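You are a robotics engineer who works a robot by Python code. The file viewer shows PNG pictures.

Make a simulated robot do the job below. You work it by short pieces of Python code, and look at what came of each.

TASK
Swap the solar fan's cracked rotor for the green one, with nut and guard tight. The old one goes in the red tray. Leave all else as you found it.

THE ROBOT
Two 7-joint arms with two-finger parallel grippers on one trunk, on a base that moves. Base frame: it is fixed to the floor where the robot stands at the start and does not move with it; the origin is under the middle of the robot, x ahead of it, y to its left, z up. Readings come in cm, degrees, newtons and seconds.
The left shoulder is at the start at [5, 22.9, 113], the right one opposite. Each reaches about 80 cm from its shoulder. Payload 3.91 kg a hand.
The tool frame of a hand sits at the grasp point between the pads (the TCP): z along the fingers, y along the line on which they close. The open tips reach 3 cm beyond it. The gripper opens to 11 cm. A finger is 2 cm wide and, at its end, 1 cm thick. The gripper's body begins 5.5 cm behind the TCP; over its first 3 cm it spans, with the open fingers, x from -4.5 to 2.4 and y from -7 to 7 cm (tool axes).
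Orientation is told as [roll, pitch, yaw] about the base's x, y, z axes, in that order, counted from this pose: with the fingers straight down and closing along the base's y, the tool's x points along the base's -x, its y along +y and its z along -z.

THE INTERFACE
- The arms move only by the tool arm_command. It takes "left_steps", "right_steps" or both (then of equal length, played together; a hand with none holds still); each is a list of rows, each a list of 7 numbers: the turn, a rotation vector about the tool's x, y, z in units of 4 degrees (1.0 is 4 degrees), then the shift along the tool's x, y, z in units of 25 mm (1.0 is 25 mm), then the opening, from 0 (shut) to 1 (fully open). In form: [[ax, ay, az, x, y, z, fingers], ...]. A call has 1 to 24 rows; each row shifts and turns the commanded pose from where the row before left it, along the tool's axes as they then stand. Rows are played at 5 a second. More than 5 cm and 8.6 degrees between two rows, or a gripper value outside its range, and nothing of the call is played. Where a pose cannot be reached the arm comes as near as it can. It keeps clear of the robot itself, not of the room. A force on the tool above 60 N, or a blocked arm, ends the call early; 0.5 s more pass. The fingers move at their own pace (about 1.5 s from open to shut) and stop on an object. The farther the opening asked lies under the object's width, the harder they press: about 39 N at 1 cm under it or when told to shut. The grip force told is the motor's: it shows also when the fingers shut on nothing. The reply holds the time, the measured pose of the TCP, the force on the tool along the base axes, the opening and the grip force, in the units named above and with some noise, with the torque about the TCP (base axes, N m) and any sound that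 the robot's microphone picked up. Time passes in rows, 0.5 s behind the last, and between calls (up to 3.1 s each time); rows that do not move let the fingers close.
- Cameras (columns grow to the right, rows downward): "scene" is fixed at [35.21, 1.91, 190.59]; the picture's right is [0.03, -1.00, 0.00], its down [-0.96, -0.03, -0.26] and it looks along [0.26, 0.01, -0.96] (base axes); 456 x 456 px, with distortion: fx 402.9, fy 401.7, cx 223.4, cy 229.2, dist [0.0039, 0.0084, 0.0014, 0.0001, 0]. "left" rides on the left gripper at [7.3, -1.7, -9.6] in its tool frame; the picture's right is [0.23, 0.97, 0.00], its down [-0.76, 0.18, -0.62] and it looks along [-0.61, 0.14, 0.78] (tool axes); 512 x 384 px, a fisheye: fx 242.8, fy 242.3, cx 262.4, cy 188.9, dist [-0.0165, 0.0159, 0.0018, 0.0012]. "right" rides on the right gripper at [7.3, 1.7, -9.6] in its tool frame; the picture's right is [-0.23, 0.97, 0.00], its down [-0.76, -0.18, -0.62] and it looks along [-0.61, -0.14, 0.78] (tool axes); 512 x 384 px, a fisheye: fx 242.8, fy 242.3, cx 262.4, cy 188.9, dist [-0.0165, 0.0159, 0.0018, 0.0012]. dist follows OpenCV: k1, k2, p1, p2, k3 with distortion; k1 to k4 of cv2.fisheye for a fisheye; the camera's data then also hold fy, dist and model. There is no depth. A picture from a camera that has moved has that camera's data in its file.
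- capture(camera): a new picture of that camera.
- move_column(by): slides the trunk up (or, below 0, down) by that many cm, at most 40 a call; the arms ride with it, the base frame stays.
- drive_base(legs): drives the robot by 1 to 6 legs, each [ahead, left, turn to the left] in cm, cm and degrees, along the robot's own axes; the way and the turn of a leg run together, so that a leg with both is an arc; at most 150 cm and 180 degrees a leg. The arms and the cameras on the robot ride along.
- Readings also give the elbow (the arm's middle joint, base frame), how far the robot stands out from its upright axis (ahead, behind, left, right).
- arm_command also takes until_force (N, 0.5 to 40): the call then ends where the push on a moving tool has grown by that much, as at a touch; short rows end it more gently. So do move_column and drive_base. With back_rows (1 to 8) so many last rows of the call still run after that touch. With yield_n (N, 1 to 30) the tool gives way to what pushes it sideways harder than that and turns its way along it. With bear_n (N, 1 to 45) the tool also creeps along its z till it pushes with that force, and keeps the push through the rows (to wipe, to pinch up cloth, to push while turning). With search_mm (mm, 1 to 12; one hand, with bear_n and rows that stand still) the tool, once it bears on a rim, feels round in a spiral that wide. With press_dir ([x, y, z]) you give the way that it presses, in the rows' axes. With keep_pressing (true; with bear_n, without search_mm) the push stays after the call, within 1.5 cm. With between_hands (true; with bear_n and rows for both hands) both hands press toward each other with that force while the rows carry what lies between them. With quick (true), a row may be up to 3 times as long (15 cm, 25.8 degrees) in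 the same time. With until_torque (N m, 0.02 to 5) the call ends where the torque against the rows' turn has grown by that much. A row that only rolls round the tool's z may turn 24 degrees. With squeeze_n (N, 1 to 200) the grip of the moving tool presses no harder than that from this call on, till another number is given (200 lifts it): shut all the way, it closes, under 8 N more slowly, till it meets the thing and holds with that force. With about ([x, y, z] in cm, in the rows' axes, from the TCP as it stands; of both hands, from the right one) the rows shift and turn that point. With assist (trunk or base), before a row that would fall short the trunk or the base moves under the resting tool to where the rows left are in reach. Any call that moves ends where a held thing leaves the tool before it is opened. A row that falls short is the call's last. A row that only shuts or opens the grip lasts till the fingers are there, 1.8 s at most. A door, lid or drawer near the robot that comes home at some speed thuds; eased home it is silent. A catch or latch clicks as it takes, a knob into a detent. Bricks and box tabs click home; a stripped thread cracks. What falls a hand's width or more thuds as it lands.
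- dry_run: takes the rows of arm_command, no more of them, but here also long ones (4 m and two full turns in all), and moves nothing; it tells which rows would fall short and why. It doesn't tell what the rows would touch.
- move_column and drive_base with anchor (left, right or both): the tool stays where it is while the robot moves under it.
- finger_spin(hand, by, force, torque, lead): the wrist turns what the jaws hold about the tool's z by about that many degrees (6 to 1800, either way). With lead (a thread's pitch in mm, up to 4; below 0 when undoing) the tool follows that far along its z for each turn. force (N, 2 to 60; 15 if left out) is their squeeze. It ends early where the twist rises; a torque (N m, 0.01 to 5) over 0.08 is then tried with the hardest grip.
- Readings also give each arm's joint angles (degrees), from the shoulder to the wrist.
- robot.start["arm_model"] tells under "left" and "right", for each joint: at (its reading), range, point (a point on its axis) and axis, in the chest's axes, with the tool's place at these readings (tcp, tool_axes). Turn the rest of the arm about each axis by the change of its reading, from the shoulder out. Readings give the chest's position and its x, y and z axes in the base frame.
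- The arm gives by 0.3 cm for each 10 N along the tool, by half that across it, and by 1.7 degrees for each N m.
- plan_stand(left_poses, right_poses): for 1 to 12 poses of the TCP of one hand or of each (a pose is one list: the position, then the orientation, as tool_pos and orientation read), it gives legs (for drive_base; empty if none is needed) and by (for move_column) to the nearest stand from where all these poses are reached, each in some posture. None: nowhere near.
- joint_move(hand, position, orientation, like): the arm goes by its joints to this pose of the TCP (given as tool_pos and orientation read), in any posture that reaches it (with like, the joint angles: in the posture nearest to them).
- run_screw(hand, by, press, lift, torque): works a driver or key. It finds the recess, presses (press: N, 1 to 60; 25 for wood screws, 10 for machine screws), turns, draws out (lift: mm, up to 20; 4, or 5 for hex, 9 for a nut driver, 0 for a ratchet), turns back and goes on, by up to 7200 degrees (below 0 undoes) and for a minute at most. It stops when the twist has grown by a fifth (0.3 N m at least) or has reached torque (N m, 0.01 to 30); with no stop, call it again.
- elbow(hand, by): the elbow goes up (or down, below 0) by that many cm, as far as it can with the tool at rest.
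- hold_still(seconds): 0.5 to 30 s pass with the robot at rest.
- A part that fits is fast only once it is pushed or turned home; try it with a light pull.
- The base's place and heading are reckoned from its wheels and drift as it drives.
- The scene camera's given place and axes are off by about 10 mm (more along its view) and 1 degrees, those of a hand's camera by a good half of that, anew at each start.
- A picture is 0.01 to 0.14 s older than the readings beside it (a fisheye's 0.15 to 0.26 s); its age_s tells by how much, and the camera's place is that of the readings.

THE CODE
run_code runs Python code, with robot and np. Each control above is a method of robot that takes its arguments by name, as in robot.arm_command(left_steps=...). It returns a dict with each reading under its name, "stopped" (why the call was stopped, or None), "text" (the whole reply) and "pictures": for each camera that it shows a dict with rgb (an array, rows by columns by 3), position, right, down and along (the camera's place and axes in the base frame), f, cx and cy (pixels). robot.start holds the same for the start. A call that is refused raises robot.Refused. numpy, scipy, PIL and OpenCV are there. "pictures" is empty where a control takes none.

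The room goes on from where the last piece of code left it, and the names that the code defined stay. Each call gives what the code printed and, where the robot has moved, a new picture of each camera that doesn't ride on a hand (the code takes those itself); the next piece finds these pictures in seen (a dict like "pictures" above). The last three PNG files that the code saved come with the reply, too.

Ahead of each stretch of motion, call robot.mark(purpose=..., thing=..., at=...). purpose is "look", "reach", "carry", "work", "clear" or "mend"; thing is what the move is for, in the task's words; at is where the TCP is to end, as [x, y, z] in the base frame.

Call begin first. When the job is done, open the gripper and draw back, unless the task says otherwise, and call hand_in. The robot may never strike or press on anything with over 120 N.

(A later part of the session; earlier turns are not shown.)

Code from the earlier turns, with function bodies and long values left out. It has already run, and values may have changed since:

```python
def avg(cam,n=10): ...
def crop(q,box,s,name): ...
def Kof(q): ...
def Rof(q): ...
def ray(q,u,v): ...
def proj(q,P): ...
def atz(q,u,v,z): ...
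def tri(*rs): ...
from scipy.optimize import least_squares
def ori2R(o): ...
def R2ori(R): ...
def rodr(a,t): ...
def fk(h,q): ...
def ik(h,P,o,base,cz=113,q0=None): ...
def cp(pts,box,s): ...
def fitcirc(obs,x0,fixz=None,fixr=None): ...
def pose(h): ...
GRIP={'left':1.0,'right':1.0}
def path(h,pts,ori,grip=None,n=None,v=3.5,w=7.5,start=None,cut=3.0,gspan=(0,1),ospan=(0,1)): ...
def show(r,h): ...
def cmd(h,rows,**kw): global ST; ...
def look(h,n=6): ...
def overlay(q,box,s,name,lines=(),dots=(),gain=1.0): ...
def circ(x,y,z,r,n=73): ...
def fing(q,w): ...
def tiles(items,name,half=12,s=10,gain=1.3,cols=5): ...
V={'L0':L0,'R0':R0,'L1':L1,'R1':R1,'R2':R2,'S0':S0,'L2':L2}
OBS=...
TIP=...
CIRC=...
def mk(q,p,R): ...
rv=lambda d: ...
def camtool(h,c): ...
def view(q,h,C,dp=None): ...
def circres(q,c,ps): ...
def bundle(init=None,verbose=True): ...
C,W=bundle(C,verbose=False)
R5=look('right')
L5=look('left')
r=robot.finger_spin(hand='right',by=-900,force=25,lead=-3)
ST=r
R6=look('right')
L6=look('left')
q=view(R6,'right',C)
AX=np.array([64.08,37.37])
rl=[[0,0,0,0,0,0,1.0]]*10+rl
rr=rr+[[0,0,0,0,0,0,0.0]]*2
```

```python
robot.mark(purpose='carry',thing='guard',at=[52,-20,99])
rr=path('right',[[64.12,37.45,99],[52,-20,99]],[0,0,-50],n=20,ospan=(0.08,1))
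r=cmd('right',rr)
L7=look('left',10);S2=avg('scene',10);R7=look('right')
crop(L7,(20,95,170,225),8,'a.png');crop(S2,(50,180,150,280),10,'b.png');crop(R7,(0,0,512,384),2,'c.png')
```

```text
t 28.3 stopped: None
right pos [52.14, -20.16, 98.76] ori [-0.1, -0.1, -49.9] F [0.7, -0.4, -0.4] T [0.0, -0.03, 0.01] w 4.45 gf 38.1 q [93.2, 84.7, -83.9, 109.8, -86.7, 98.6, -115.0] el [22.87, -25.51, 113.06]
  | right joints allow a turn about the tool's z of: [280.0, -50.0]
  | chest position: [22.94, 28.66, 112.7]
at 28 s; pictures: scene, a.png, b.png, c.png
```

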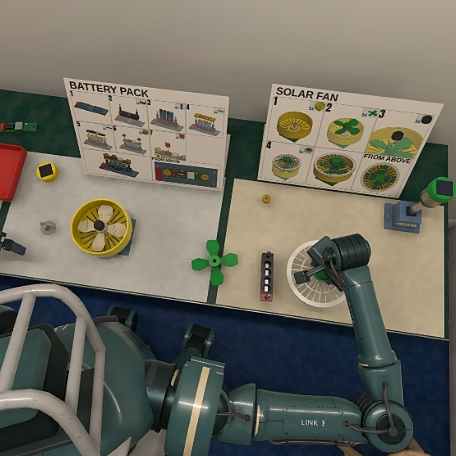

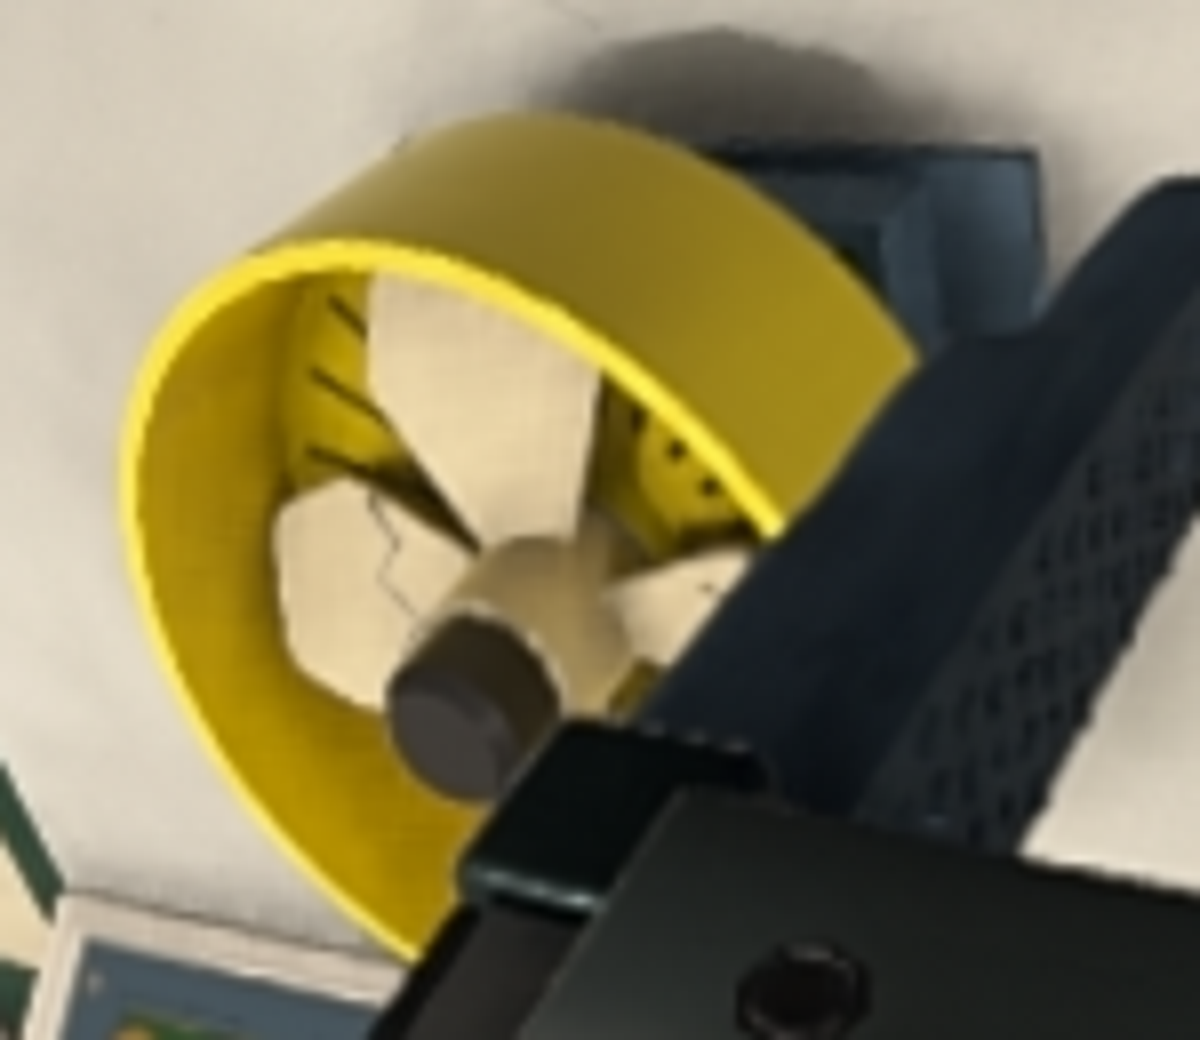

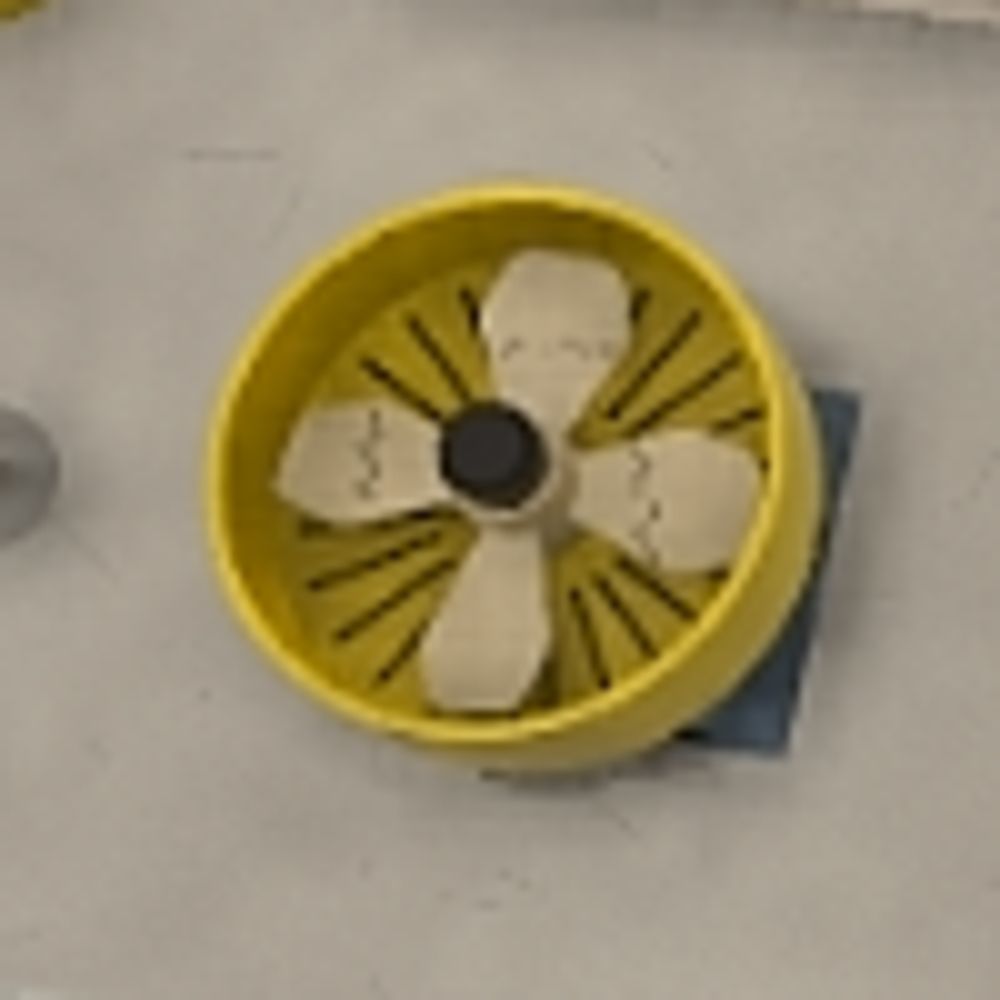

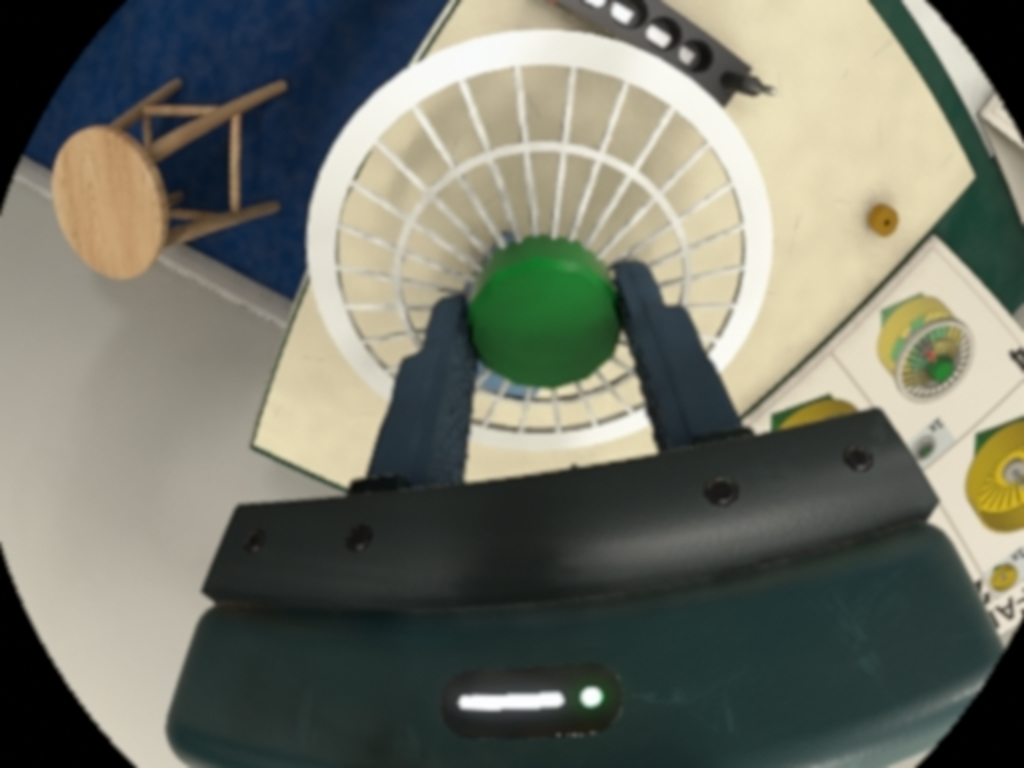

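```python
q=view(L7,'left',C)
def zaxis(q,u,v,ax=None):
    ax=AX if ax is None else ax
    o,d=ray(q,u,v);t=np.dot(ax-o[:2],d[:2])/np.dot(d[:2],d[:2]);return o+t*d
print('nut top',zaxis(q,*cp([(447,748)],(20,95),8)[0]))
robot.mark(purpose='reach',thing='nut',at=[AX[0],AX[1],89.3])
rl=path('left',[[AX[0],AX[1],96],[AX[0],AX[1],93]],[0,0,-90],grip=0.42,n=13)
r=cmd('left',rl)
L8=look('left',8)
q=view(L8,'left',C)
overlay(q,(110,0,390,250),4.5,'a.png',fing(q,r['left_grip_width'])+[circ(*AX,86.8,7.5),circ(*AX,87.3,1.3)],gain=1.3)
crop(L8,(0,0,512,384),2.5,'b.png')
```

```text
nut top [64.21 37.46 87.73]
t 31.6 stopped: None
left pos [64.01, 37.33, 93.0] ori [0.1, 0.0, -90.3] F [0.8, 0.3, 0.7] T [0.01, 0.0, -0.01] w 4.54 gf 0.0 q [71.8, 44.4, -70.7, 118.8, 81.4, -101.7, -8.5] el [57.85, 66.34, 105.96]
  | left joints allow a turn about the tool's z of: [160.0, -180.0]
  | chest position: [23.0, 28.56, 112.92]
at 32 s; pictures: scene, a.png, b.png
```

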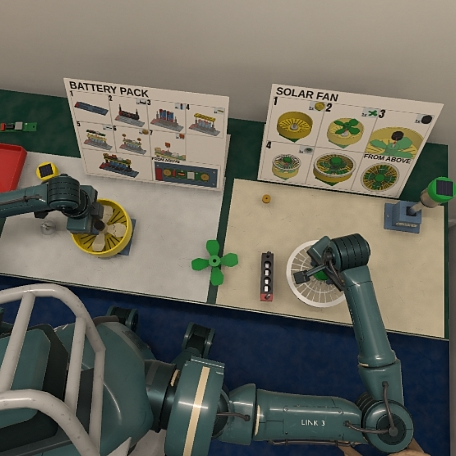

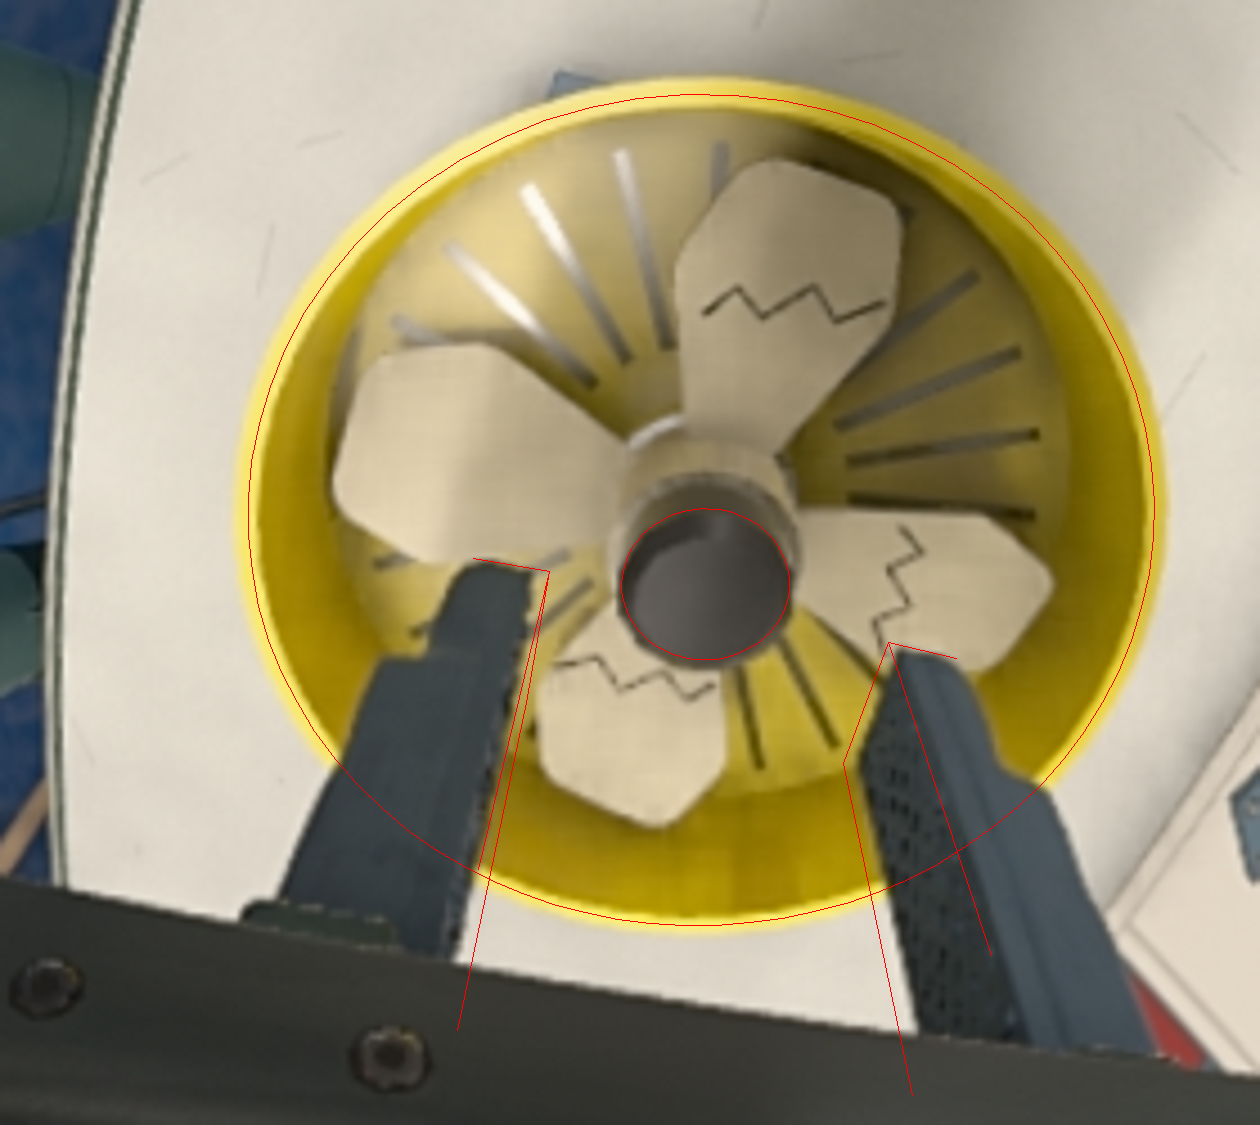

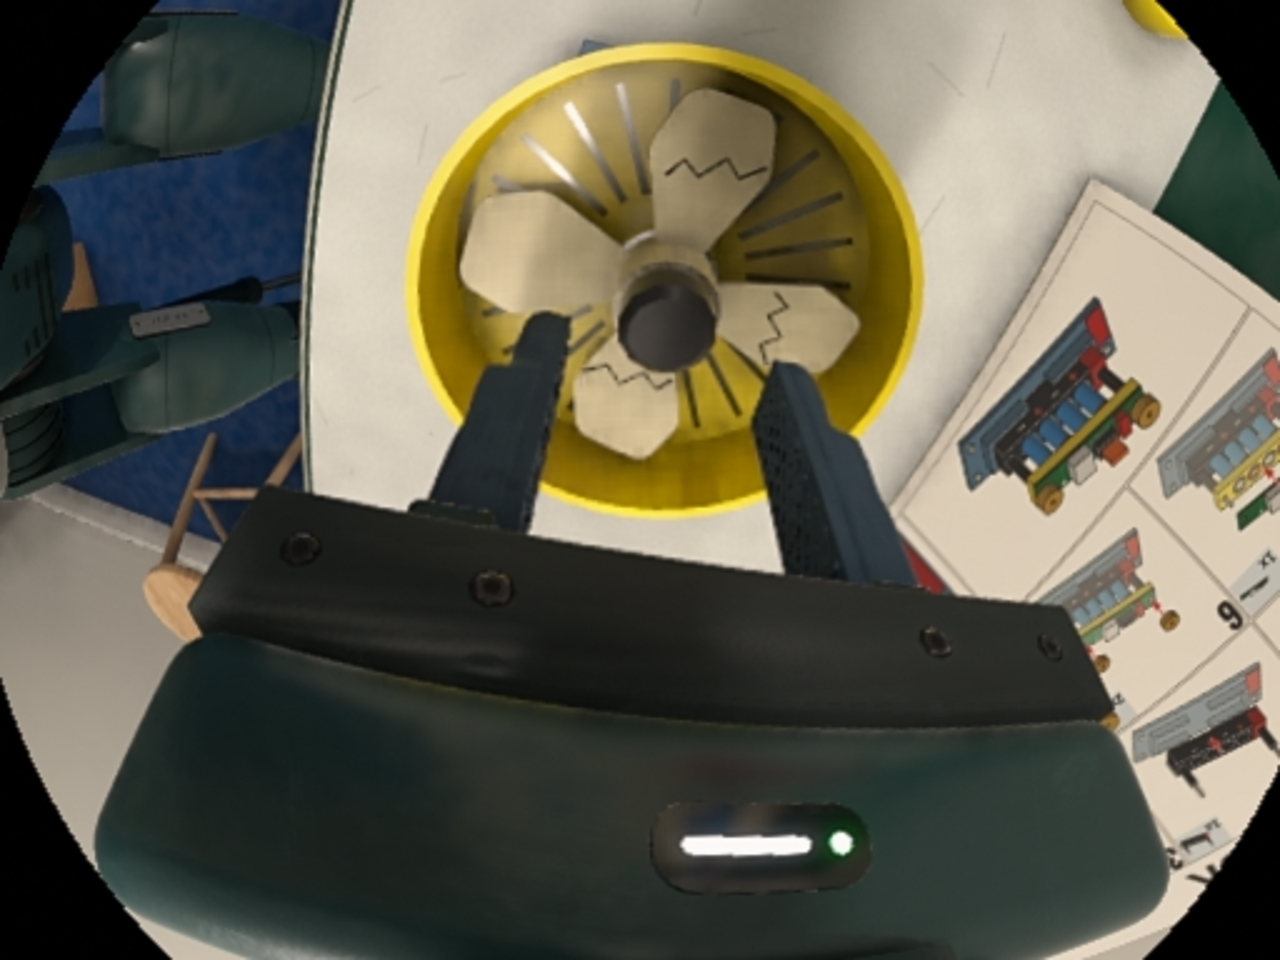

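```python
from scipy.ndimage import map_coordinates
V.update(L7=L7,L8=L8,S2=S2)
def edgepts(q,c,chan,sign,angs,half=4,thr=8):
    img=chan(q['f32']);out=[]
    for a in np.radians(angs):
        e=np.array([np.cos(a),np.sin(a),0]);P=np.array(c[:3])+c[3]*e
        p=proj(q,P)[0];t=proj(q,P+0.05*np.array([-e[1],e[0],0]))[0]-p;t/=np.linalg.norm(t);n=np.array([t[1],-t[0]])
        if np.dot(n,proj(q,P+0.05*e)[0]-p)<0:n=-n
        s=np.arange(-half,half+.01,.1)
        pr=np.mean([map_coordinates(img,[p[1]+s*n[1]+k*t[1],p[0]+s*n[0]+k*t[0]],order=1) for k in(-1,0,1)],0)
        g=sign*(pr[10:]-pr[:-10]);i=np.argmax(g)
        if g[i]>thr and 5<i<len(g)-6:
            j=np.arange(max(i-10,0),min(i+11,len(g)));w=np.clip(g[j]-.5*g[i],0,None);out.append(tuple(p+n*np.sum(w*s[5:-5][j])/w.sum()))
    return out
yel=lambda a:(a[...,0]+a[...,1])/2-a[...,2]
B8=(110,0);B7=(20,95)
rimL8=cp([(700,75),(560,93),(420,160),(300,295),(240,450),(237,560),(270,680),(330,772),(480,880),(600,924),(700,934),(800,924),(885,897),(1050,782),(1130,660),(1168,520),(1140,360),(1050,220),(930,128),(820,87)],B8,4.5)
rimL7=cp([(350,238),(260,252),(185,303),(135,395),(120,490),(135,600),(190,720),(280,850),(390,955),(450,255),(560,308),(660,385),(740,465),(785,520)],B7,8)
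CIRC['rim']=([64,37.3,86.9,7.7],{'L8':rimL8,'L7':rimL7,'S2':cp([(520,183),(370,222),(250,340),(207,490),(250,630),(360,720),(480,745),(630,705),(745,595),(785,450),(745,305),(640,210)],(50,180),10)})
CIRC['nutb']=([64,37.3,86,1.4],{'L7':cp([(445,620),(470,614),(505,628),(535,658),(555,700)],B7,8),'L8':cp([(640,505),(670,480),(705,472),(745,483),(775,510)],B8,4.5)})
CIRC['nutt']=([64,37.3,87.5,1.35],{'L7':cp([(388,720),(402,758),(432,790),(470,803)],B7,8),'L8':cp([(617,600),(630,640),(665,665),(705,672),(750,660),(780,632),(793,590)],B8,4.5)})
OBS['fixc']['L8']=cp([(557,69)],B8,4.5)[0];OBS['fixc']['L7']=cp([(1037,148)],B7,8)[0]
OBS['cardL']={'R2':(413.3,1),'L8':(436,70.8)}
OBS['cardR']['L7']=cp([(66,890)],B7,8)[0]
TIP=[t for t in TIP if t[1]==11]
C,W=bundle(C)
AXv=C['ax']
cs=[circ(*AXv,*C['c'+n]) for n in('rim','nutb','nutt')]
overlay(W['L7'],(50,140,120,210),14,'a.png',cs+[circ(*AXv,C['cnutb'][0],1.6),circ(*AXv,C['cnutb'][0]-2,1.6)],gain=1.3)
overlay(W['L8'],(225,80,305,160),12,'b.png',cs+[circ(*AXv,C['cnutb'][0],1.6),circ(*AXv,C['cnutb'][0]-2,1.6)],gain=1.3)
```

```text
left [-0.52 -0.18 -0.3  -0.34  0.35  0.2 ] +- [0.04 0.04 0.1  0.1  0.16 0.1 ]
right [-0.04 -0.65 -0.1   0.05 -0.18 -0.45] +- [0.04 0.03 0.1  0.08 0.16 0.11]
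scene [0.58 0.47 0.8  0.13 0.07 0.46] +- [0.82 0.7  0.59 0.37 0.42 0.16]
drift [-0.04 -0.01 -0.18] +- [0.22 0.27 0.23]
tip [ 0.93 -0.93  3.03] +- [0.02 0.02 0.1 ]
scr [ 2.3  -6.18  2.44  4.44] +- [0.07 0.11 0.03 0.06]
ax [64.05 37.32] +- [0.04 0.04]
pfixc [59.3  44.89 77.84] +- [0.06 0.05 0.16]
pfixd [58.03 31.07 77.25] +- [0.23 0.1  0.66]
ppegtop [65.39 55.27 82.1 ] +- [0.12 0.07 0.19]
phub [56.82  6.07 80.35] +- [0.13 0.19 0.28]
pmatw [45.49  7.75 77.52] +- [0.11 0.18 0.3 ]
pmatb [45.25  5.45 77.49] +- [0.11 0.19 0.3 ]
pcardR [78.52  4.7  77.86] +- [0.19 0.23 0.24]
pmatr [ 38.74 -57.45  76.98] +- [0.25 0.8  0.43]
pcardL [82.54 46.6  78.18] +- [0.57 0.1  0.78]
cring [87.17  8.23] +- [0.12 0.03]
cmid [87.91  4.83] +- [0.12 0.02]
cknob [90.12  2.21] +- [0.12 0.02]
crim [86.68  7.81] +- [0.12 0.03]
cnutb [86.42  1.52] +- [0.16 0.06]
cnutt [87.57  1.37] +- [0.15 0.04]
{'prior': 0.58, 'vp': 0.4, 'tip': 0.53, 'scr': 0.18, 'fixc': 0.61, 'fixd': 0.28, 'pegtop': 0.53, 'hub': 0.24, 'matw': 0.31, 'matb': 0.18, 'cardR': 0.62, 'matr': 0.4, 'cardL': 0.2, 'ringL1': 0.73, 'ringR1': 0.74, 'ringR2': 1.13, 'ringS0': 0.4, 'midR2': 0.92, 'midR1': 0.79, 'midL1': 0.55, 'knobL1': 0.94, 'knobR2': 1.4, 'rimL8': 0.63, 'rimL7': 0.5, 'rimS2': 0.35, 'nutbL7': 0.71, 'nutbL8': 0.93, 'nuttL7': 0.52, 'nuttL8': 0.37}
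at 32 s; pictures: a.png, b.png
```

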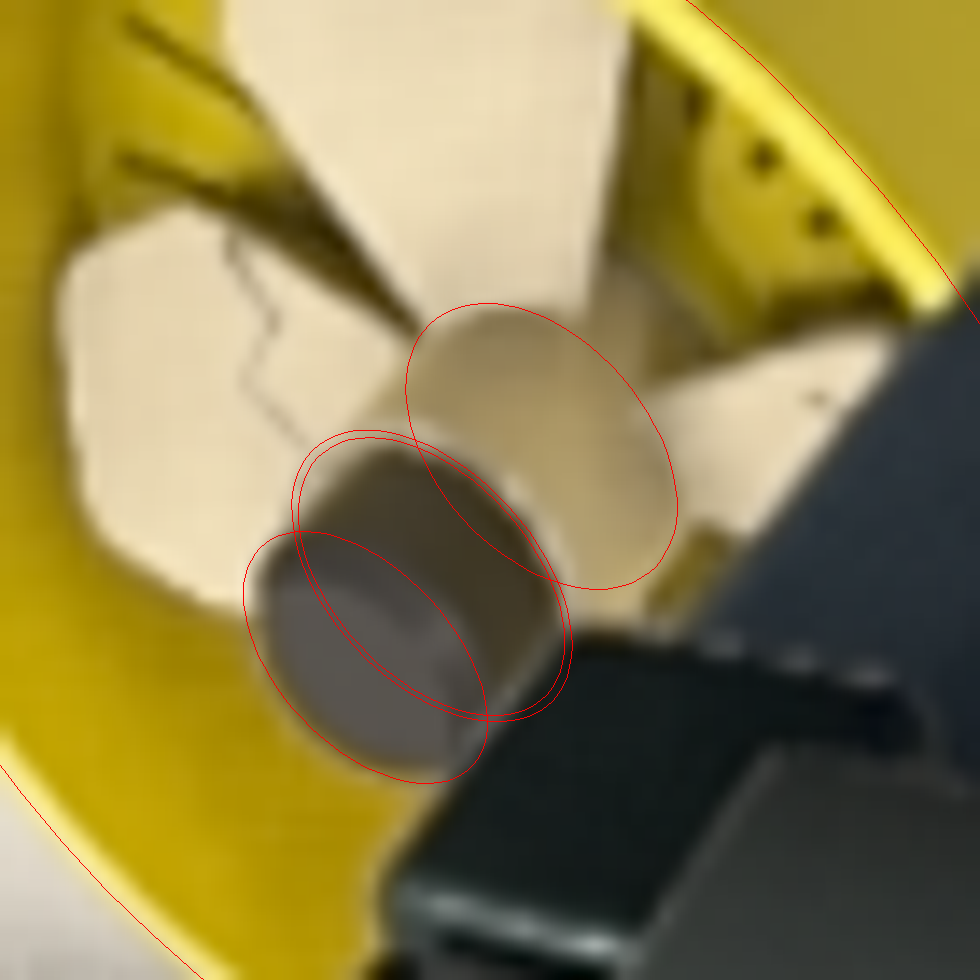

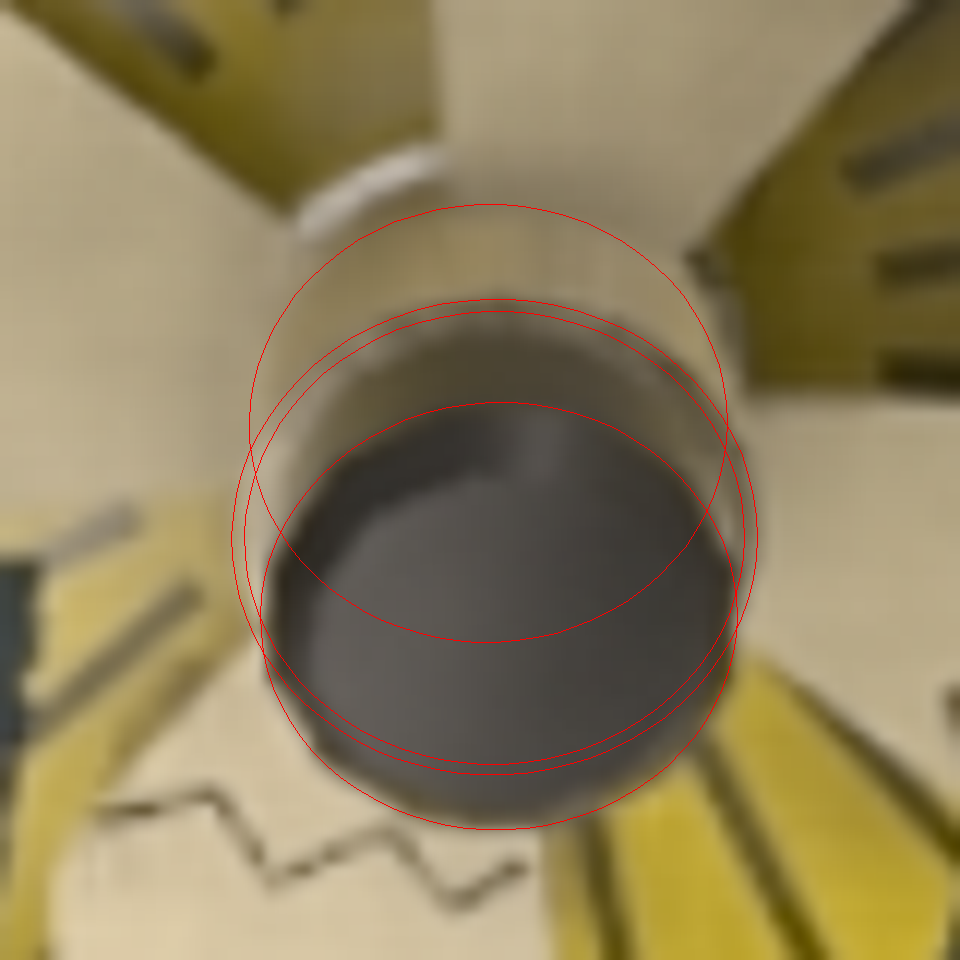

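```python
AX=np.array([64.07,37.35])
robot.mark(purpose='reach',thing='nut',at=[AX[0],AX[1],89.6])
rows=path('left',[[AX[0],AX[1],89.6]],[0,0,-90],grip=0.38,n=5)
rows+=[[0,0,0,0,0,0,0.0]]*3
r=cmd('left',rows)
L9=look('left',6);q=view(L9,'left',C)
overlay(q,(200,70,330,200),8,'a.png',fing(q,r['left_grip_width'])+[circ(*AX,86.3,1.4),circ(*AX,87.4,1.4)],gain=1.5)
```

```text
t 34.0 stopped: None
left pos [64.18, 37.42, 89.56] ori [0.1, 0.0, -89.8] F [0.2, -0.1, 2.0] T [-0.02, 0.0, 0.03] w 2.65 gf 39.1 q [68.1, 44.8, -72.9, 118.2, 76.9, -98.3, -9.2] el [57.18, 66.28, 104.76]
  | left joints allow a turn about the tool's z of: [160.0, -180.0]
  | chest position: [22.99, 28.56, 112.92]
at 34 s; pictures: scene, a.png
```

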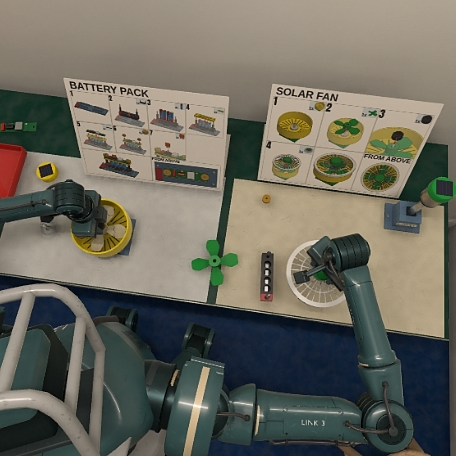

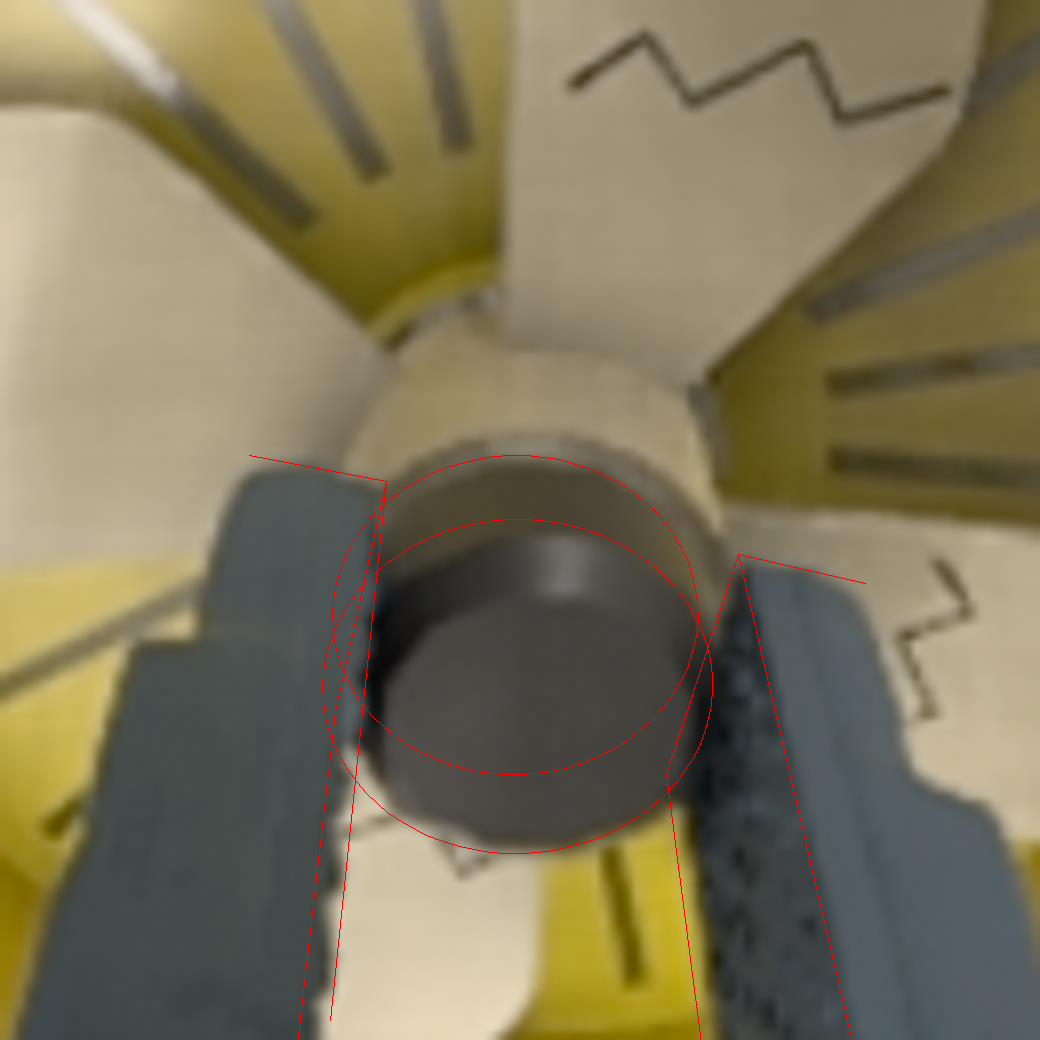

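```python
robot.mark(purpose='work',thing='nut',at=[AX[0],AX[1],89.6])
r=cmd('left',[[0,0,-1.5,0,0,-0.001,0.0]]*10,until_torque=0.5)
L10=look('left',6);q=view(L10,'left',C)
overlay(q,(200,70,330,200),8,'a.png',gain=1.5);crop(L10,(0,0,512,384),2,'b.png')
```

```text
t 36.4 stopped: None
left pos [64.22, 37.44, 89.58] ori [0.2, 0.0, -29.7] F [-1.1, 0.5, 2.4] T [-0.05, 0.02, -0.02] w 2.65 gf 38.7 q [64.9, 43.9, -68.9, 118.1, 75.5, -101.0, 50.3] el [56.99, 66.02, 103.46]
  | left joints allow a turn about the tool's z of: [220.0, -120.0]
  | chest position: [22.92, 28.56, 112.83]
at 36 s; pictures: scene, a.png, b.png
```

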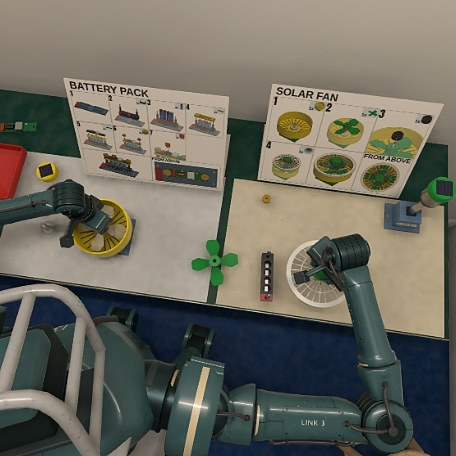

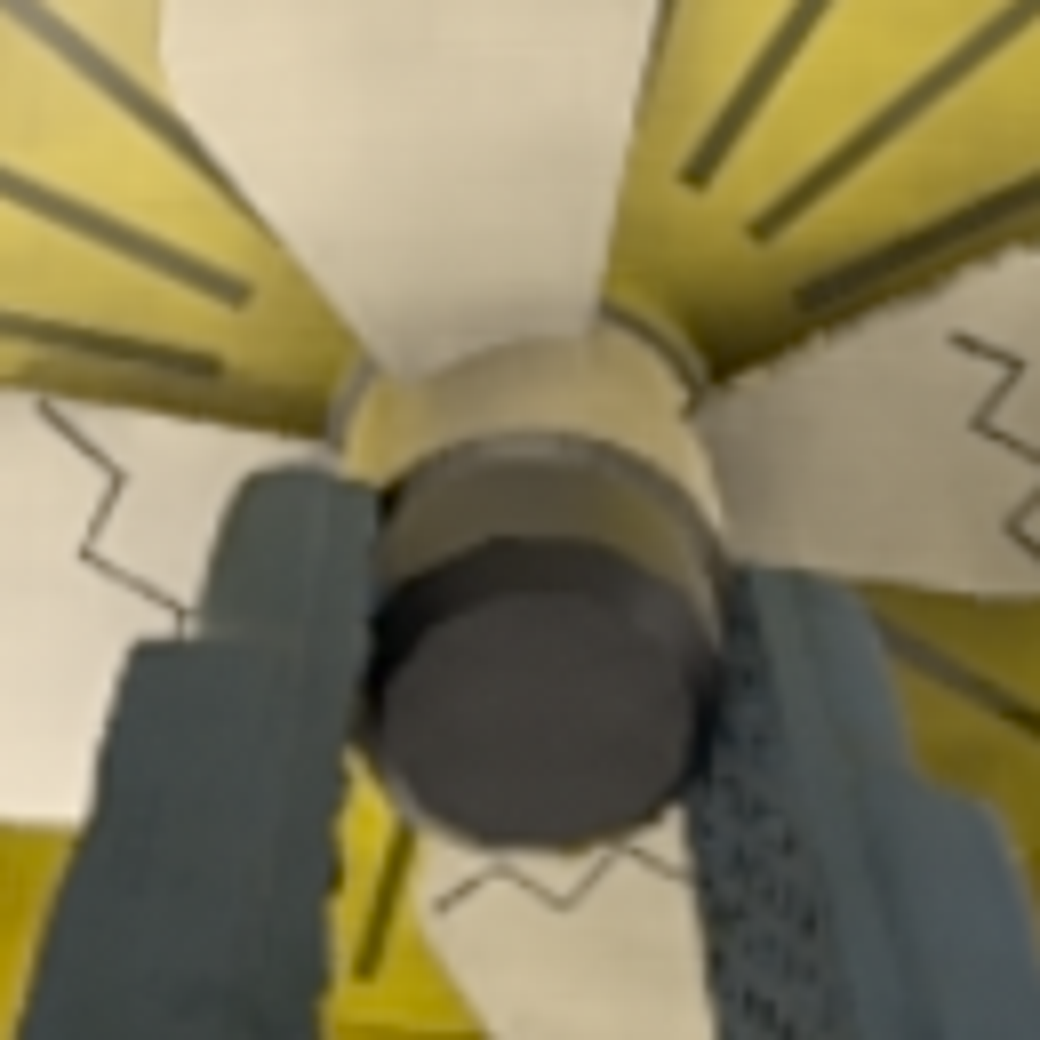

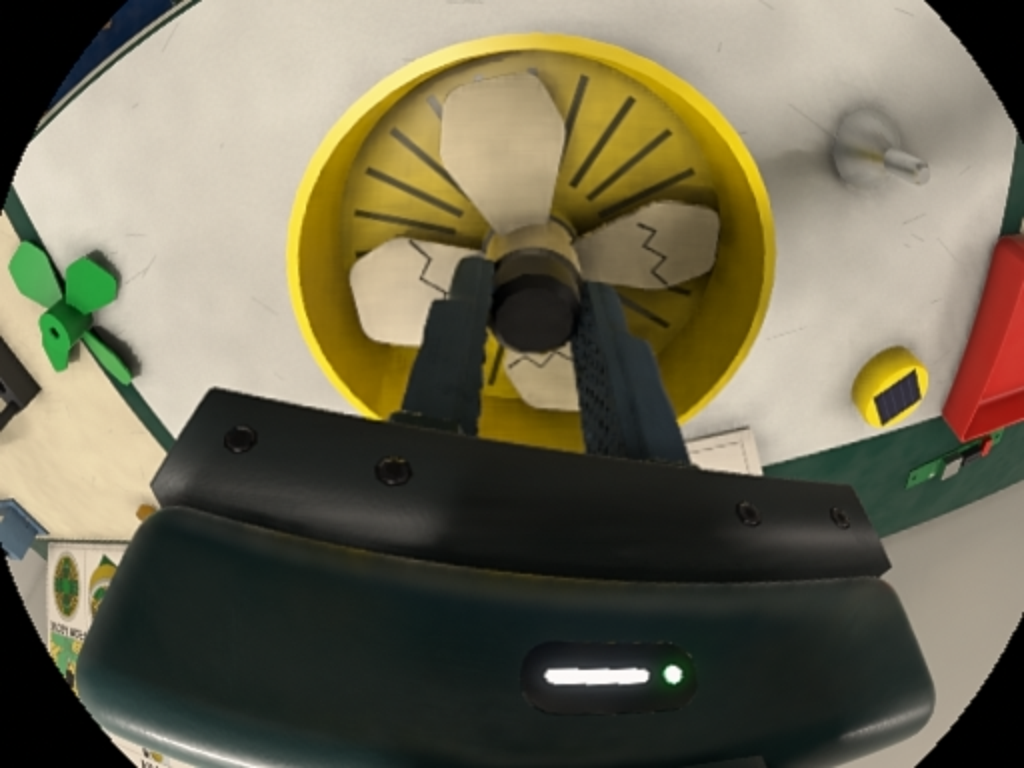

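```python
robot.mark(purpose='work',thing='nut',at=[64.17,37.43,90.5])
r=robot.finger_spin(hand='left',by=-1440,force=20,lead=-1.5);ST=r;show(r,'left')
L11=look('left',6);q=view(L11,'left',C)
overlay(q,(200,70,330,200),8,'a.png',gain=1.5);crop(L11,(0,0,512,384),2,'b.png')
```

```text
t 96.3 stopped: None
left pos [64.13, 37.73, 90.41] ori [-0.5, -0.1, 70.3] F [-0.1, -0.3, 0.0] T [0.02, 0.0, -0.03] w 4.21 gf 0.2 q [52.7, 39.1, -52.9, 118.9, 68.7, -112.1, 146.8] el [55.47, 64.41, 98.97]
  | chest position: [22.95, 28.56, 112.97]
  | fingers rolled: -1360.0
  | strokes: 9
at 96 s; pictures: scene, a.png, b.png
```

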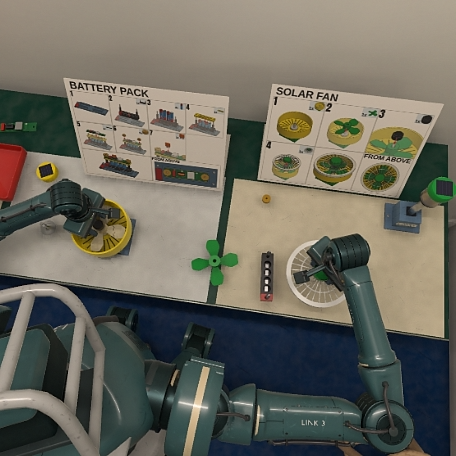

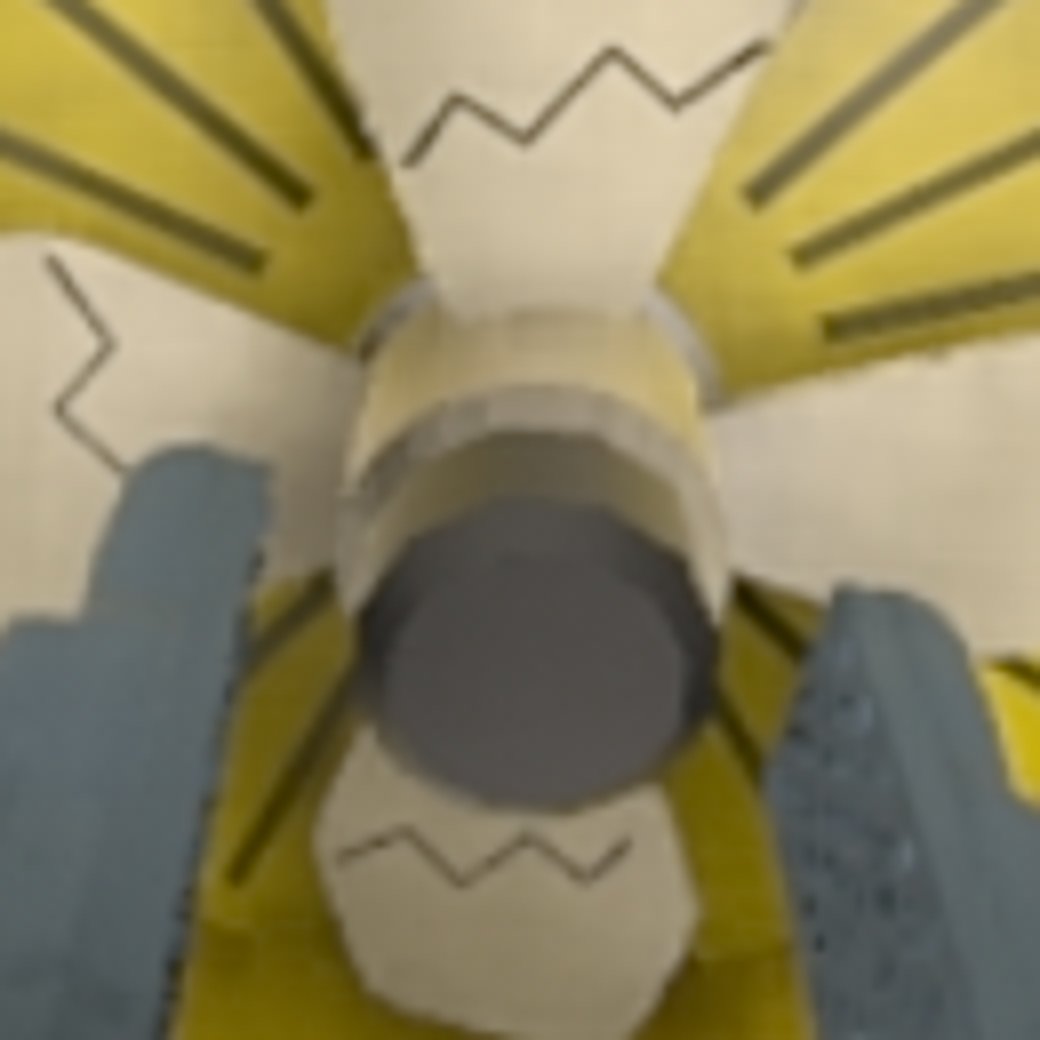

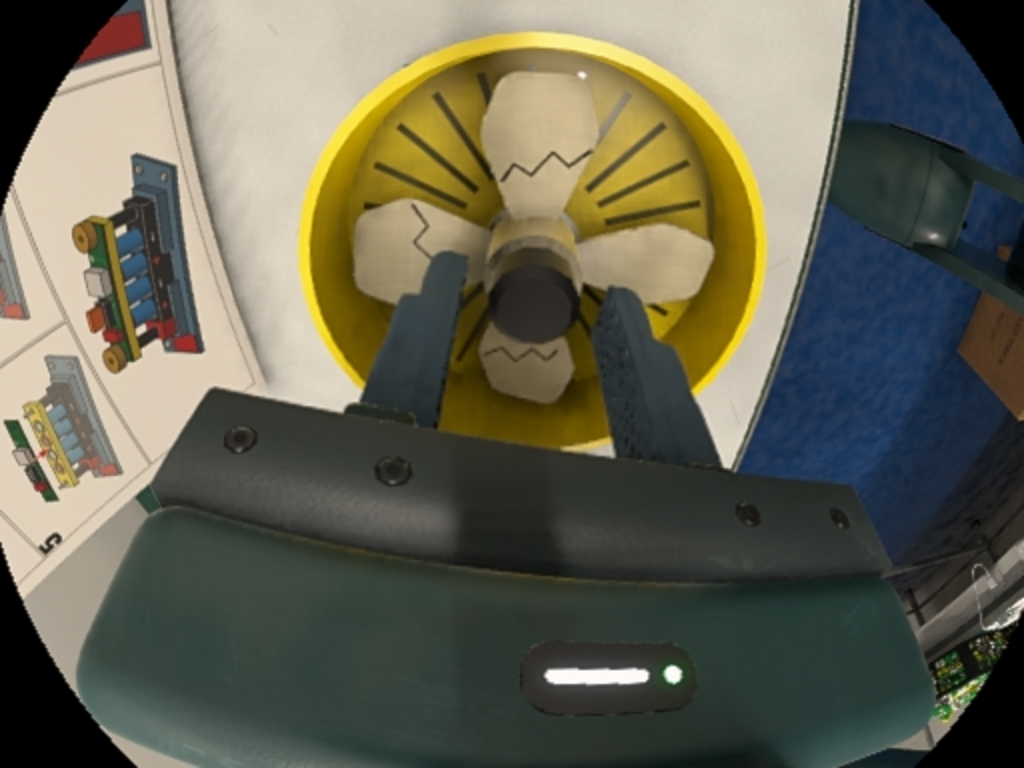

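```python
print(r['text'])
lum=lambda a:a.mean(2)
def toolview(q,h='left'): return mk(q,*camtool(h,C[h]))
def rimfit(q,h='left',free=True):
    w=view(q,h,C);yaw=R2ori(q['tool'][1])[2]
    angs=yaw+180+np.arange(-125,126,5);c=[*AX,*C['crim']]
    for it in range(2):
        ps=edgepts(w,c,yel,-1,angs,half=5 if it==0 else 2.5,thr=15)
        s=least_squares(lambda x:circres(w,[x[0],x[1],x[2],C['crim'][1]],ps),c[:3],loss='soft_l1',f_scale=.3,x_scale=1,diff_step=1e-5)
        c=[*s.x,C['crim'][1]]
    return s.x,round(float(np.std(s.fun)),2),len(ps),ps
for n,q in (('L8',L8),('L9',L9),('L10',L10),('L11',L11)):
    o=rimfit(q);q['rim']=o[0];print(n,o[:3],'rel',o[0]-q['tool'][0],R2ori(q['tool'][1]))
B=(200,70)
for n,q,ps in (('L10',L10,[(385,710),(405,640),(460,603),(530,590),(610,600),(670,645),(695,710),(680,785),(620,833),(540,850),(460,835),(400,785)]),('L11',L11,[(385,670),(410,605),(470,568),(530,557),(600,566),(660,612),(685,675),(668,750),(615,795),(540,812),(460,797),(400,750)])):
    w=view(q,'left',C);ps=cp(ps,B,8)
    s=least_squares(lambda x:circres(w,[*q['rim'][:2],x[0],x[1]],ps),[87.8,1.1],diff_step=1e-5);print(n,'nut top over rim',s.x[0]-q['rim'][2],s.x[1],np.std(s.fun))
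```

```text
time: 96.3
left_tool_pos: [64.13, 37.73, 90.41]
left_orientation: [-0.5, -0.1, 70.3]
left_wrist_force: [-0.1, -0.3, 0.0]
left_mean force: [-0.32, 0.02, -2.75]
left_torque: [0.02, 0.0, -0.03]
left_grip_width: 4.21
left_gripper_force: 0.2
left_joint angles: [52.7, 39.1, -52.9, 118.9, 68.7, -112.1, 146.8]
left_elbow: [55.47, 64.41, 98.97]
right_tool_pos: [52.15, -20.04, 98.71]
right_orientation: [-0.1, -0.2, -49.8]
right_wrist_force: [0.2, -0.1, -0.9]
right_mean force: [0.01, 0.19, -0.13]
right_torque: [0.03, 0.01, 0.0]
right_grip_width: 4.45
right_gripper_force: 37.8
right_joint angles: [92.9, 84.7, -84.1, 110.0, -86.9, 98.2, -115.0]
right_elbow: [22.85, -25.78, 113.42]
trunk travel left (down, up): [-34.9, 15.4]
robot x, y, heading: [23.05, 28.86, -10.4]
stands out: [44.7, 29.5, 48.3, 59.5]
chest position: [22.95, 28.56, 112.97]
chest axes: [[0.9835, -0.1808, -0.0001], [0.1808, 0.9835, 0.0], [0.0001, 0.0, 1.0]]
fingers rolled: -1360.0
strokes: 9
L8 (array([64.09, 37.32, 86.64]), 0.13, 48) rel [ 0.08 -0.01 -6.36] [  0.1   0.  -90.3]
L9 (array([64.22, 37.29, 86.58]), 0.11, 50) rel [ 0.04 -0.13 -2.98] [  0.1   0.  -89.8]
L10 (array([64.36, 37.42, 86.58]), 0.15, 50) rel [ 0.14 -0.02 -3.  ] [  0.2   0.  -29.7]
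L11 (array([64.14, 37.79, 86.55]), 0.16, 48) rel [ 0.01  0.06 -3.86] [-0.5 -0.1 70.3]
L10 nut top over rim 1.103973565731593 1.1158852264292116 0.36644203628957983
L11 nut top over rim 1.5872468587902944 1.0970928236957989 0.3693652981358007
at 96 s; pictures: none, as the robot has not moved
```

```python
robot.mark(purpose='work',thing='nut',at=[64.14,37.75,90.0])
r=robot.elbow(hand='left',by=9);ST=r;show(r,'left')
GRIP['left']=r['left_grip_width']/11
L12=look('left',4);o=rimfit(L12);print(o[:3],o[0]-L12['tool'][0])
```

```text
t 97.4 stopped: None
left pos [64.1, 37.72, 90.37] ori [-0.5, -0.1, 70.3] F [0.0, -0.3, -1.1] T [0.01, 0.0, -0.02] w 4.21 gf 0.0 q [74.6, 46.3, -78.9, 119.0, 80.2, -94.8, 151.9] el [57.84, 66.96, 107.31]
  | chest position: [22.94, 28.62, 112.84]
(array([64.11, 37.77, 86.62]), 0.18, 48) [ 0.01  0.05 -3.75]
at 97 s; pictures: scene
```

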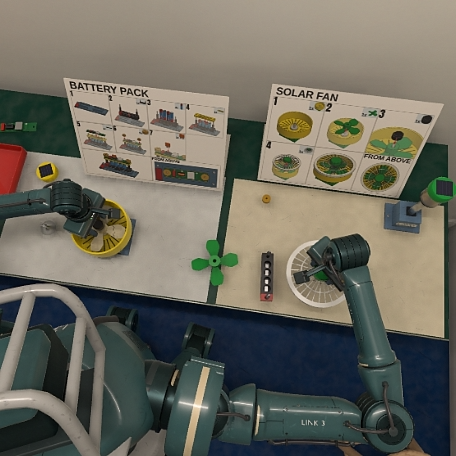

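```python
g=GRIP['left']
rows=path('left',[[64.11,37.70,90.02]],[0,0,56],n=2)+[[0,0,5.2,0,0,0,g]]*7
r=cmd('left',rows)
r=robot.finger_spin(hand='left',by=-900,force=20,lead=-1.25);ST=r;show(r,'left')
L13=look('left',6);q=view(L13,'left',C)
o=rimfit(L13);print(o[:3],o[0]-L13['tool'][0])
overlay(q,(200,70,330,200),8,'a.png',gain=1.5);crop(L13,(0,0,512,384),2,'b.png')
```

```text
t 99.7 stopped: None
left pos [64.1, 37.59, 89.98] ori [-0.2, 0.0, -89.5] F [0.5, -0.1, -0.4] T [0.03, 0.01, 0.0] w 4.21 gf 0.1 q [79.8, 46.7, -85.7, 118.3, 82.5, -90.5, -7.8] el [57.88, 67.13, 108.88]
  | left joints allow a turn about the tool's z of: [160.0, -180.0]
  | chest position: [22.95, 28.64, 112.85]
t 106.0 stopped: it has come off its thread and is still held
left pos [64.15, 37.49, 90.38] ori [0.1, 0.2, 70.6] F [0.2, -0.3, 0.2] T [0.03, -0.01, 0.01] w 2.72 gf 17.7 q [70.6, 45.2, -74.1, 118.3, 79.1, -97.9, 151.6] el [57.41, 66.5, 105.7]
  | chest position: [22.94, 28.63, 112.85]
  | fingers rolled: -160.0
  | strokes: 2
  | stopped: it has come off its thread and is still held
(array([64.16, 37.71, 86.55]), 0.17, 50) [ 0.01  0.22 -3.83]
at 106 s; pictures: scene, a.png, b.png
```

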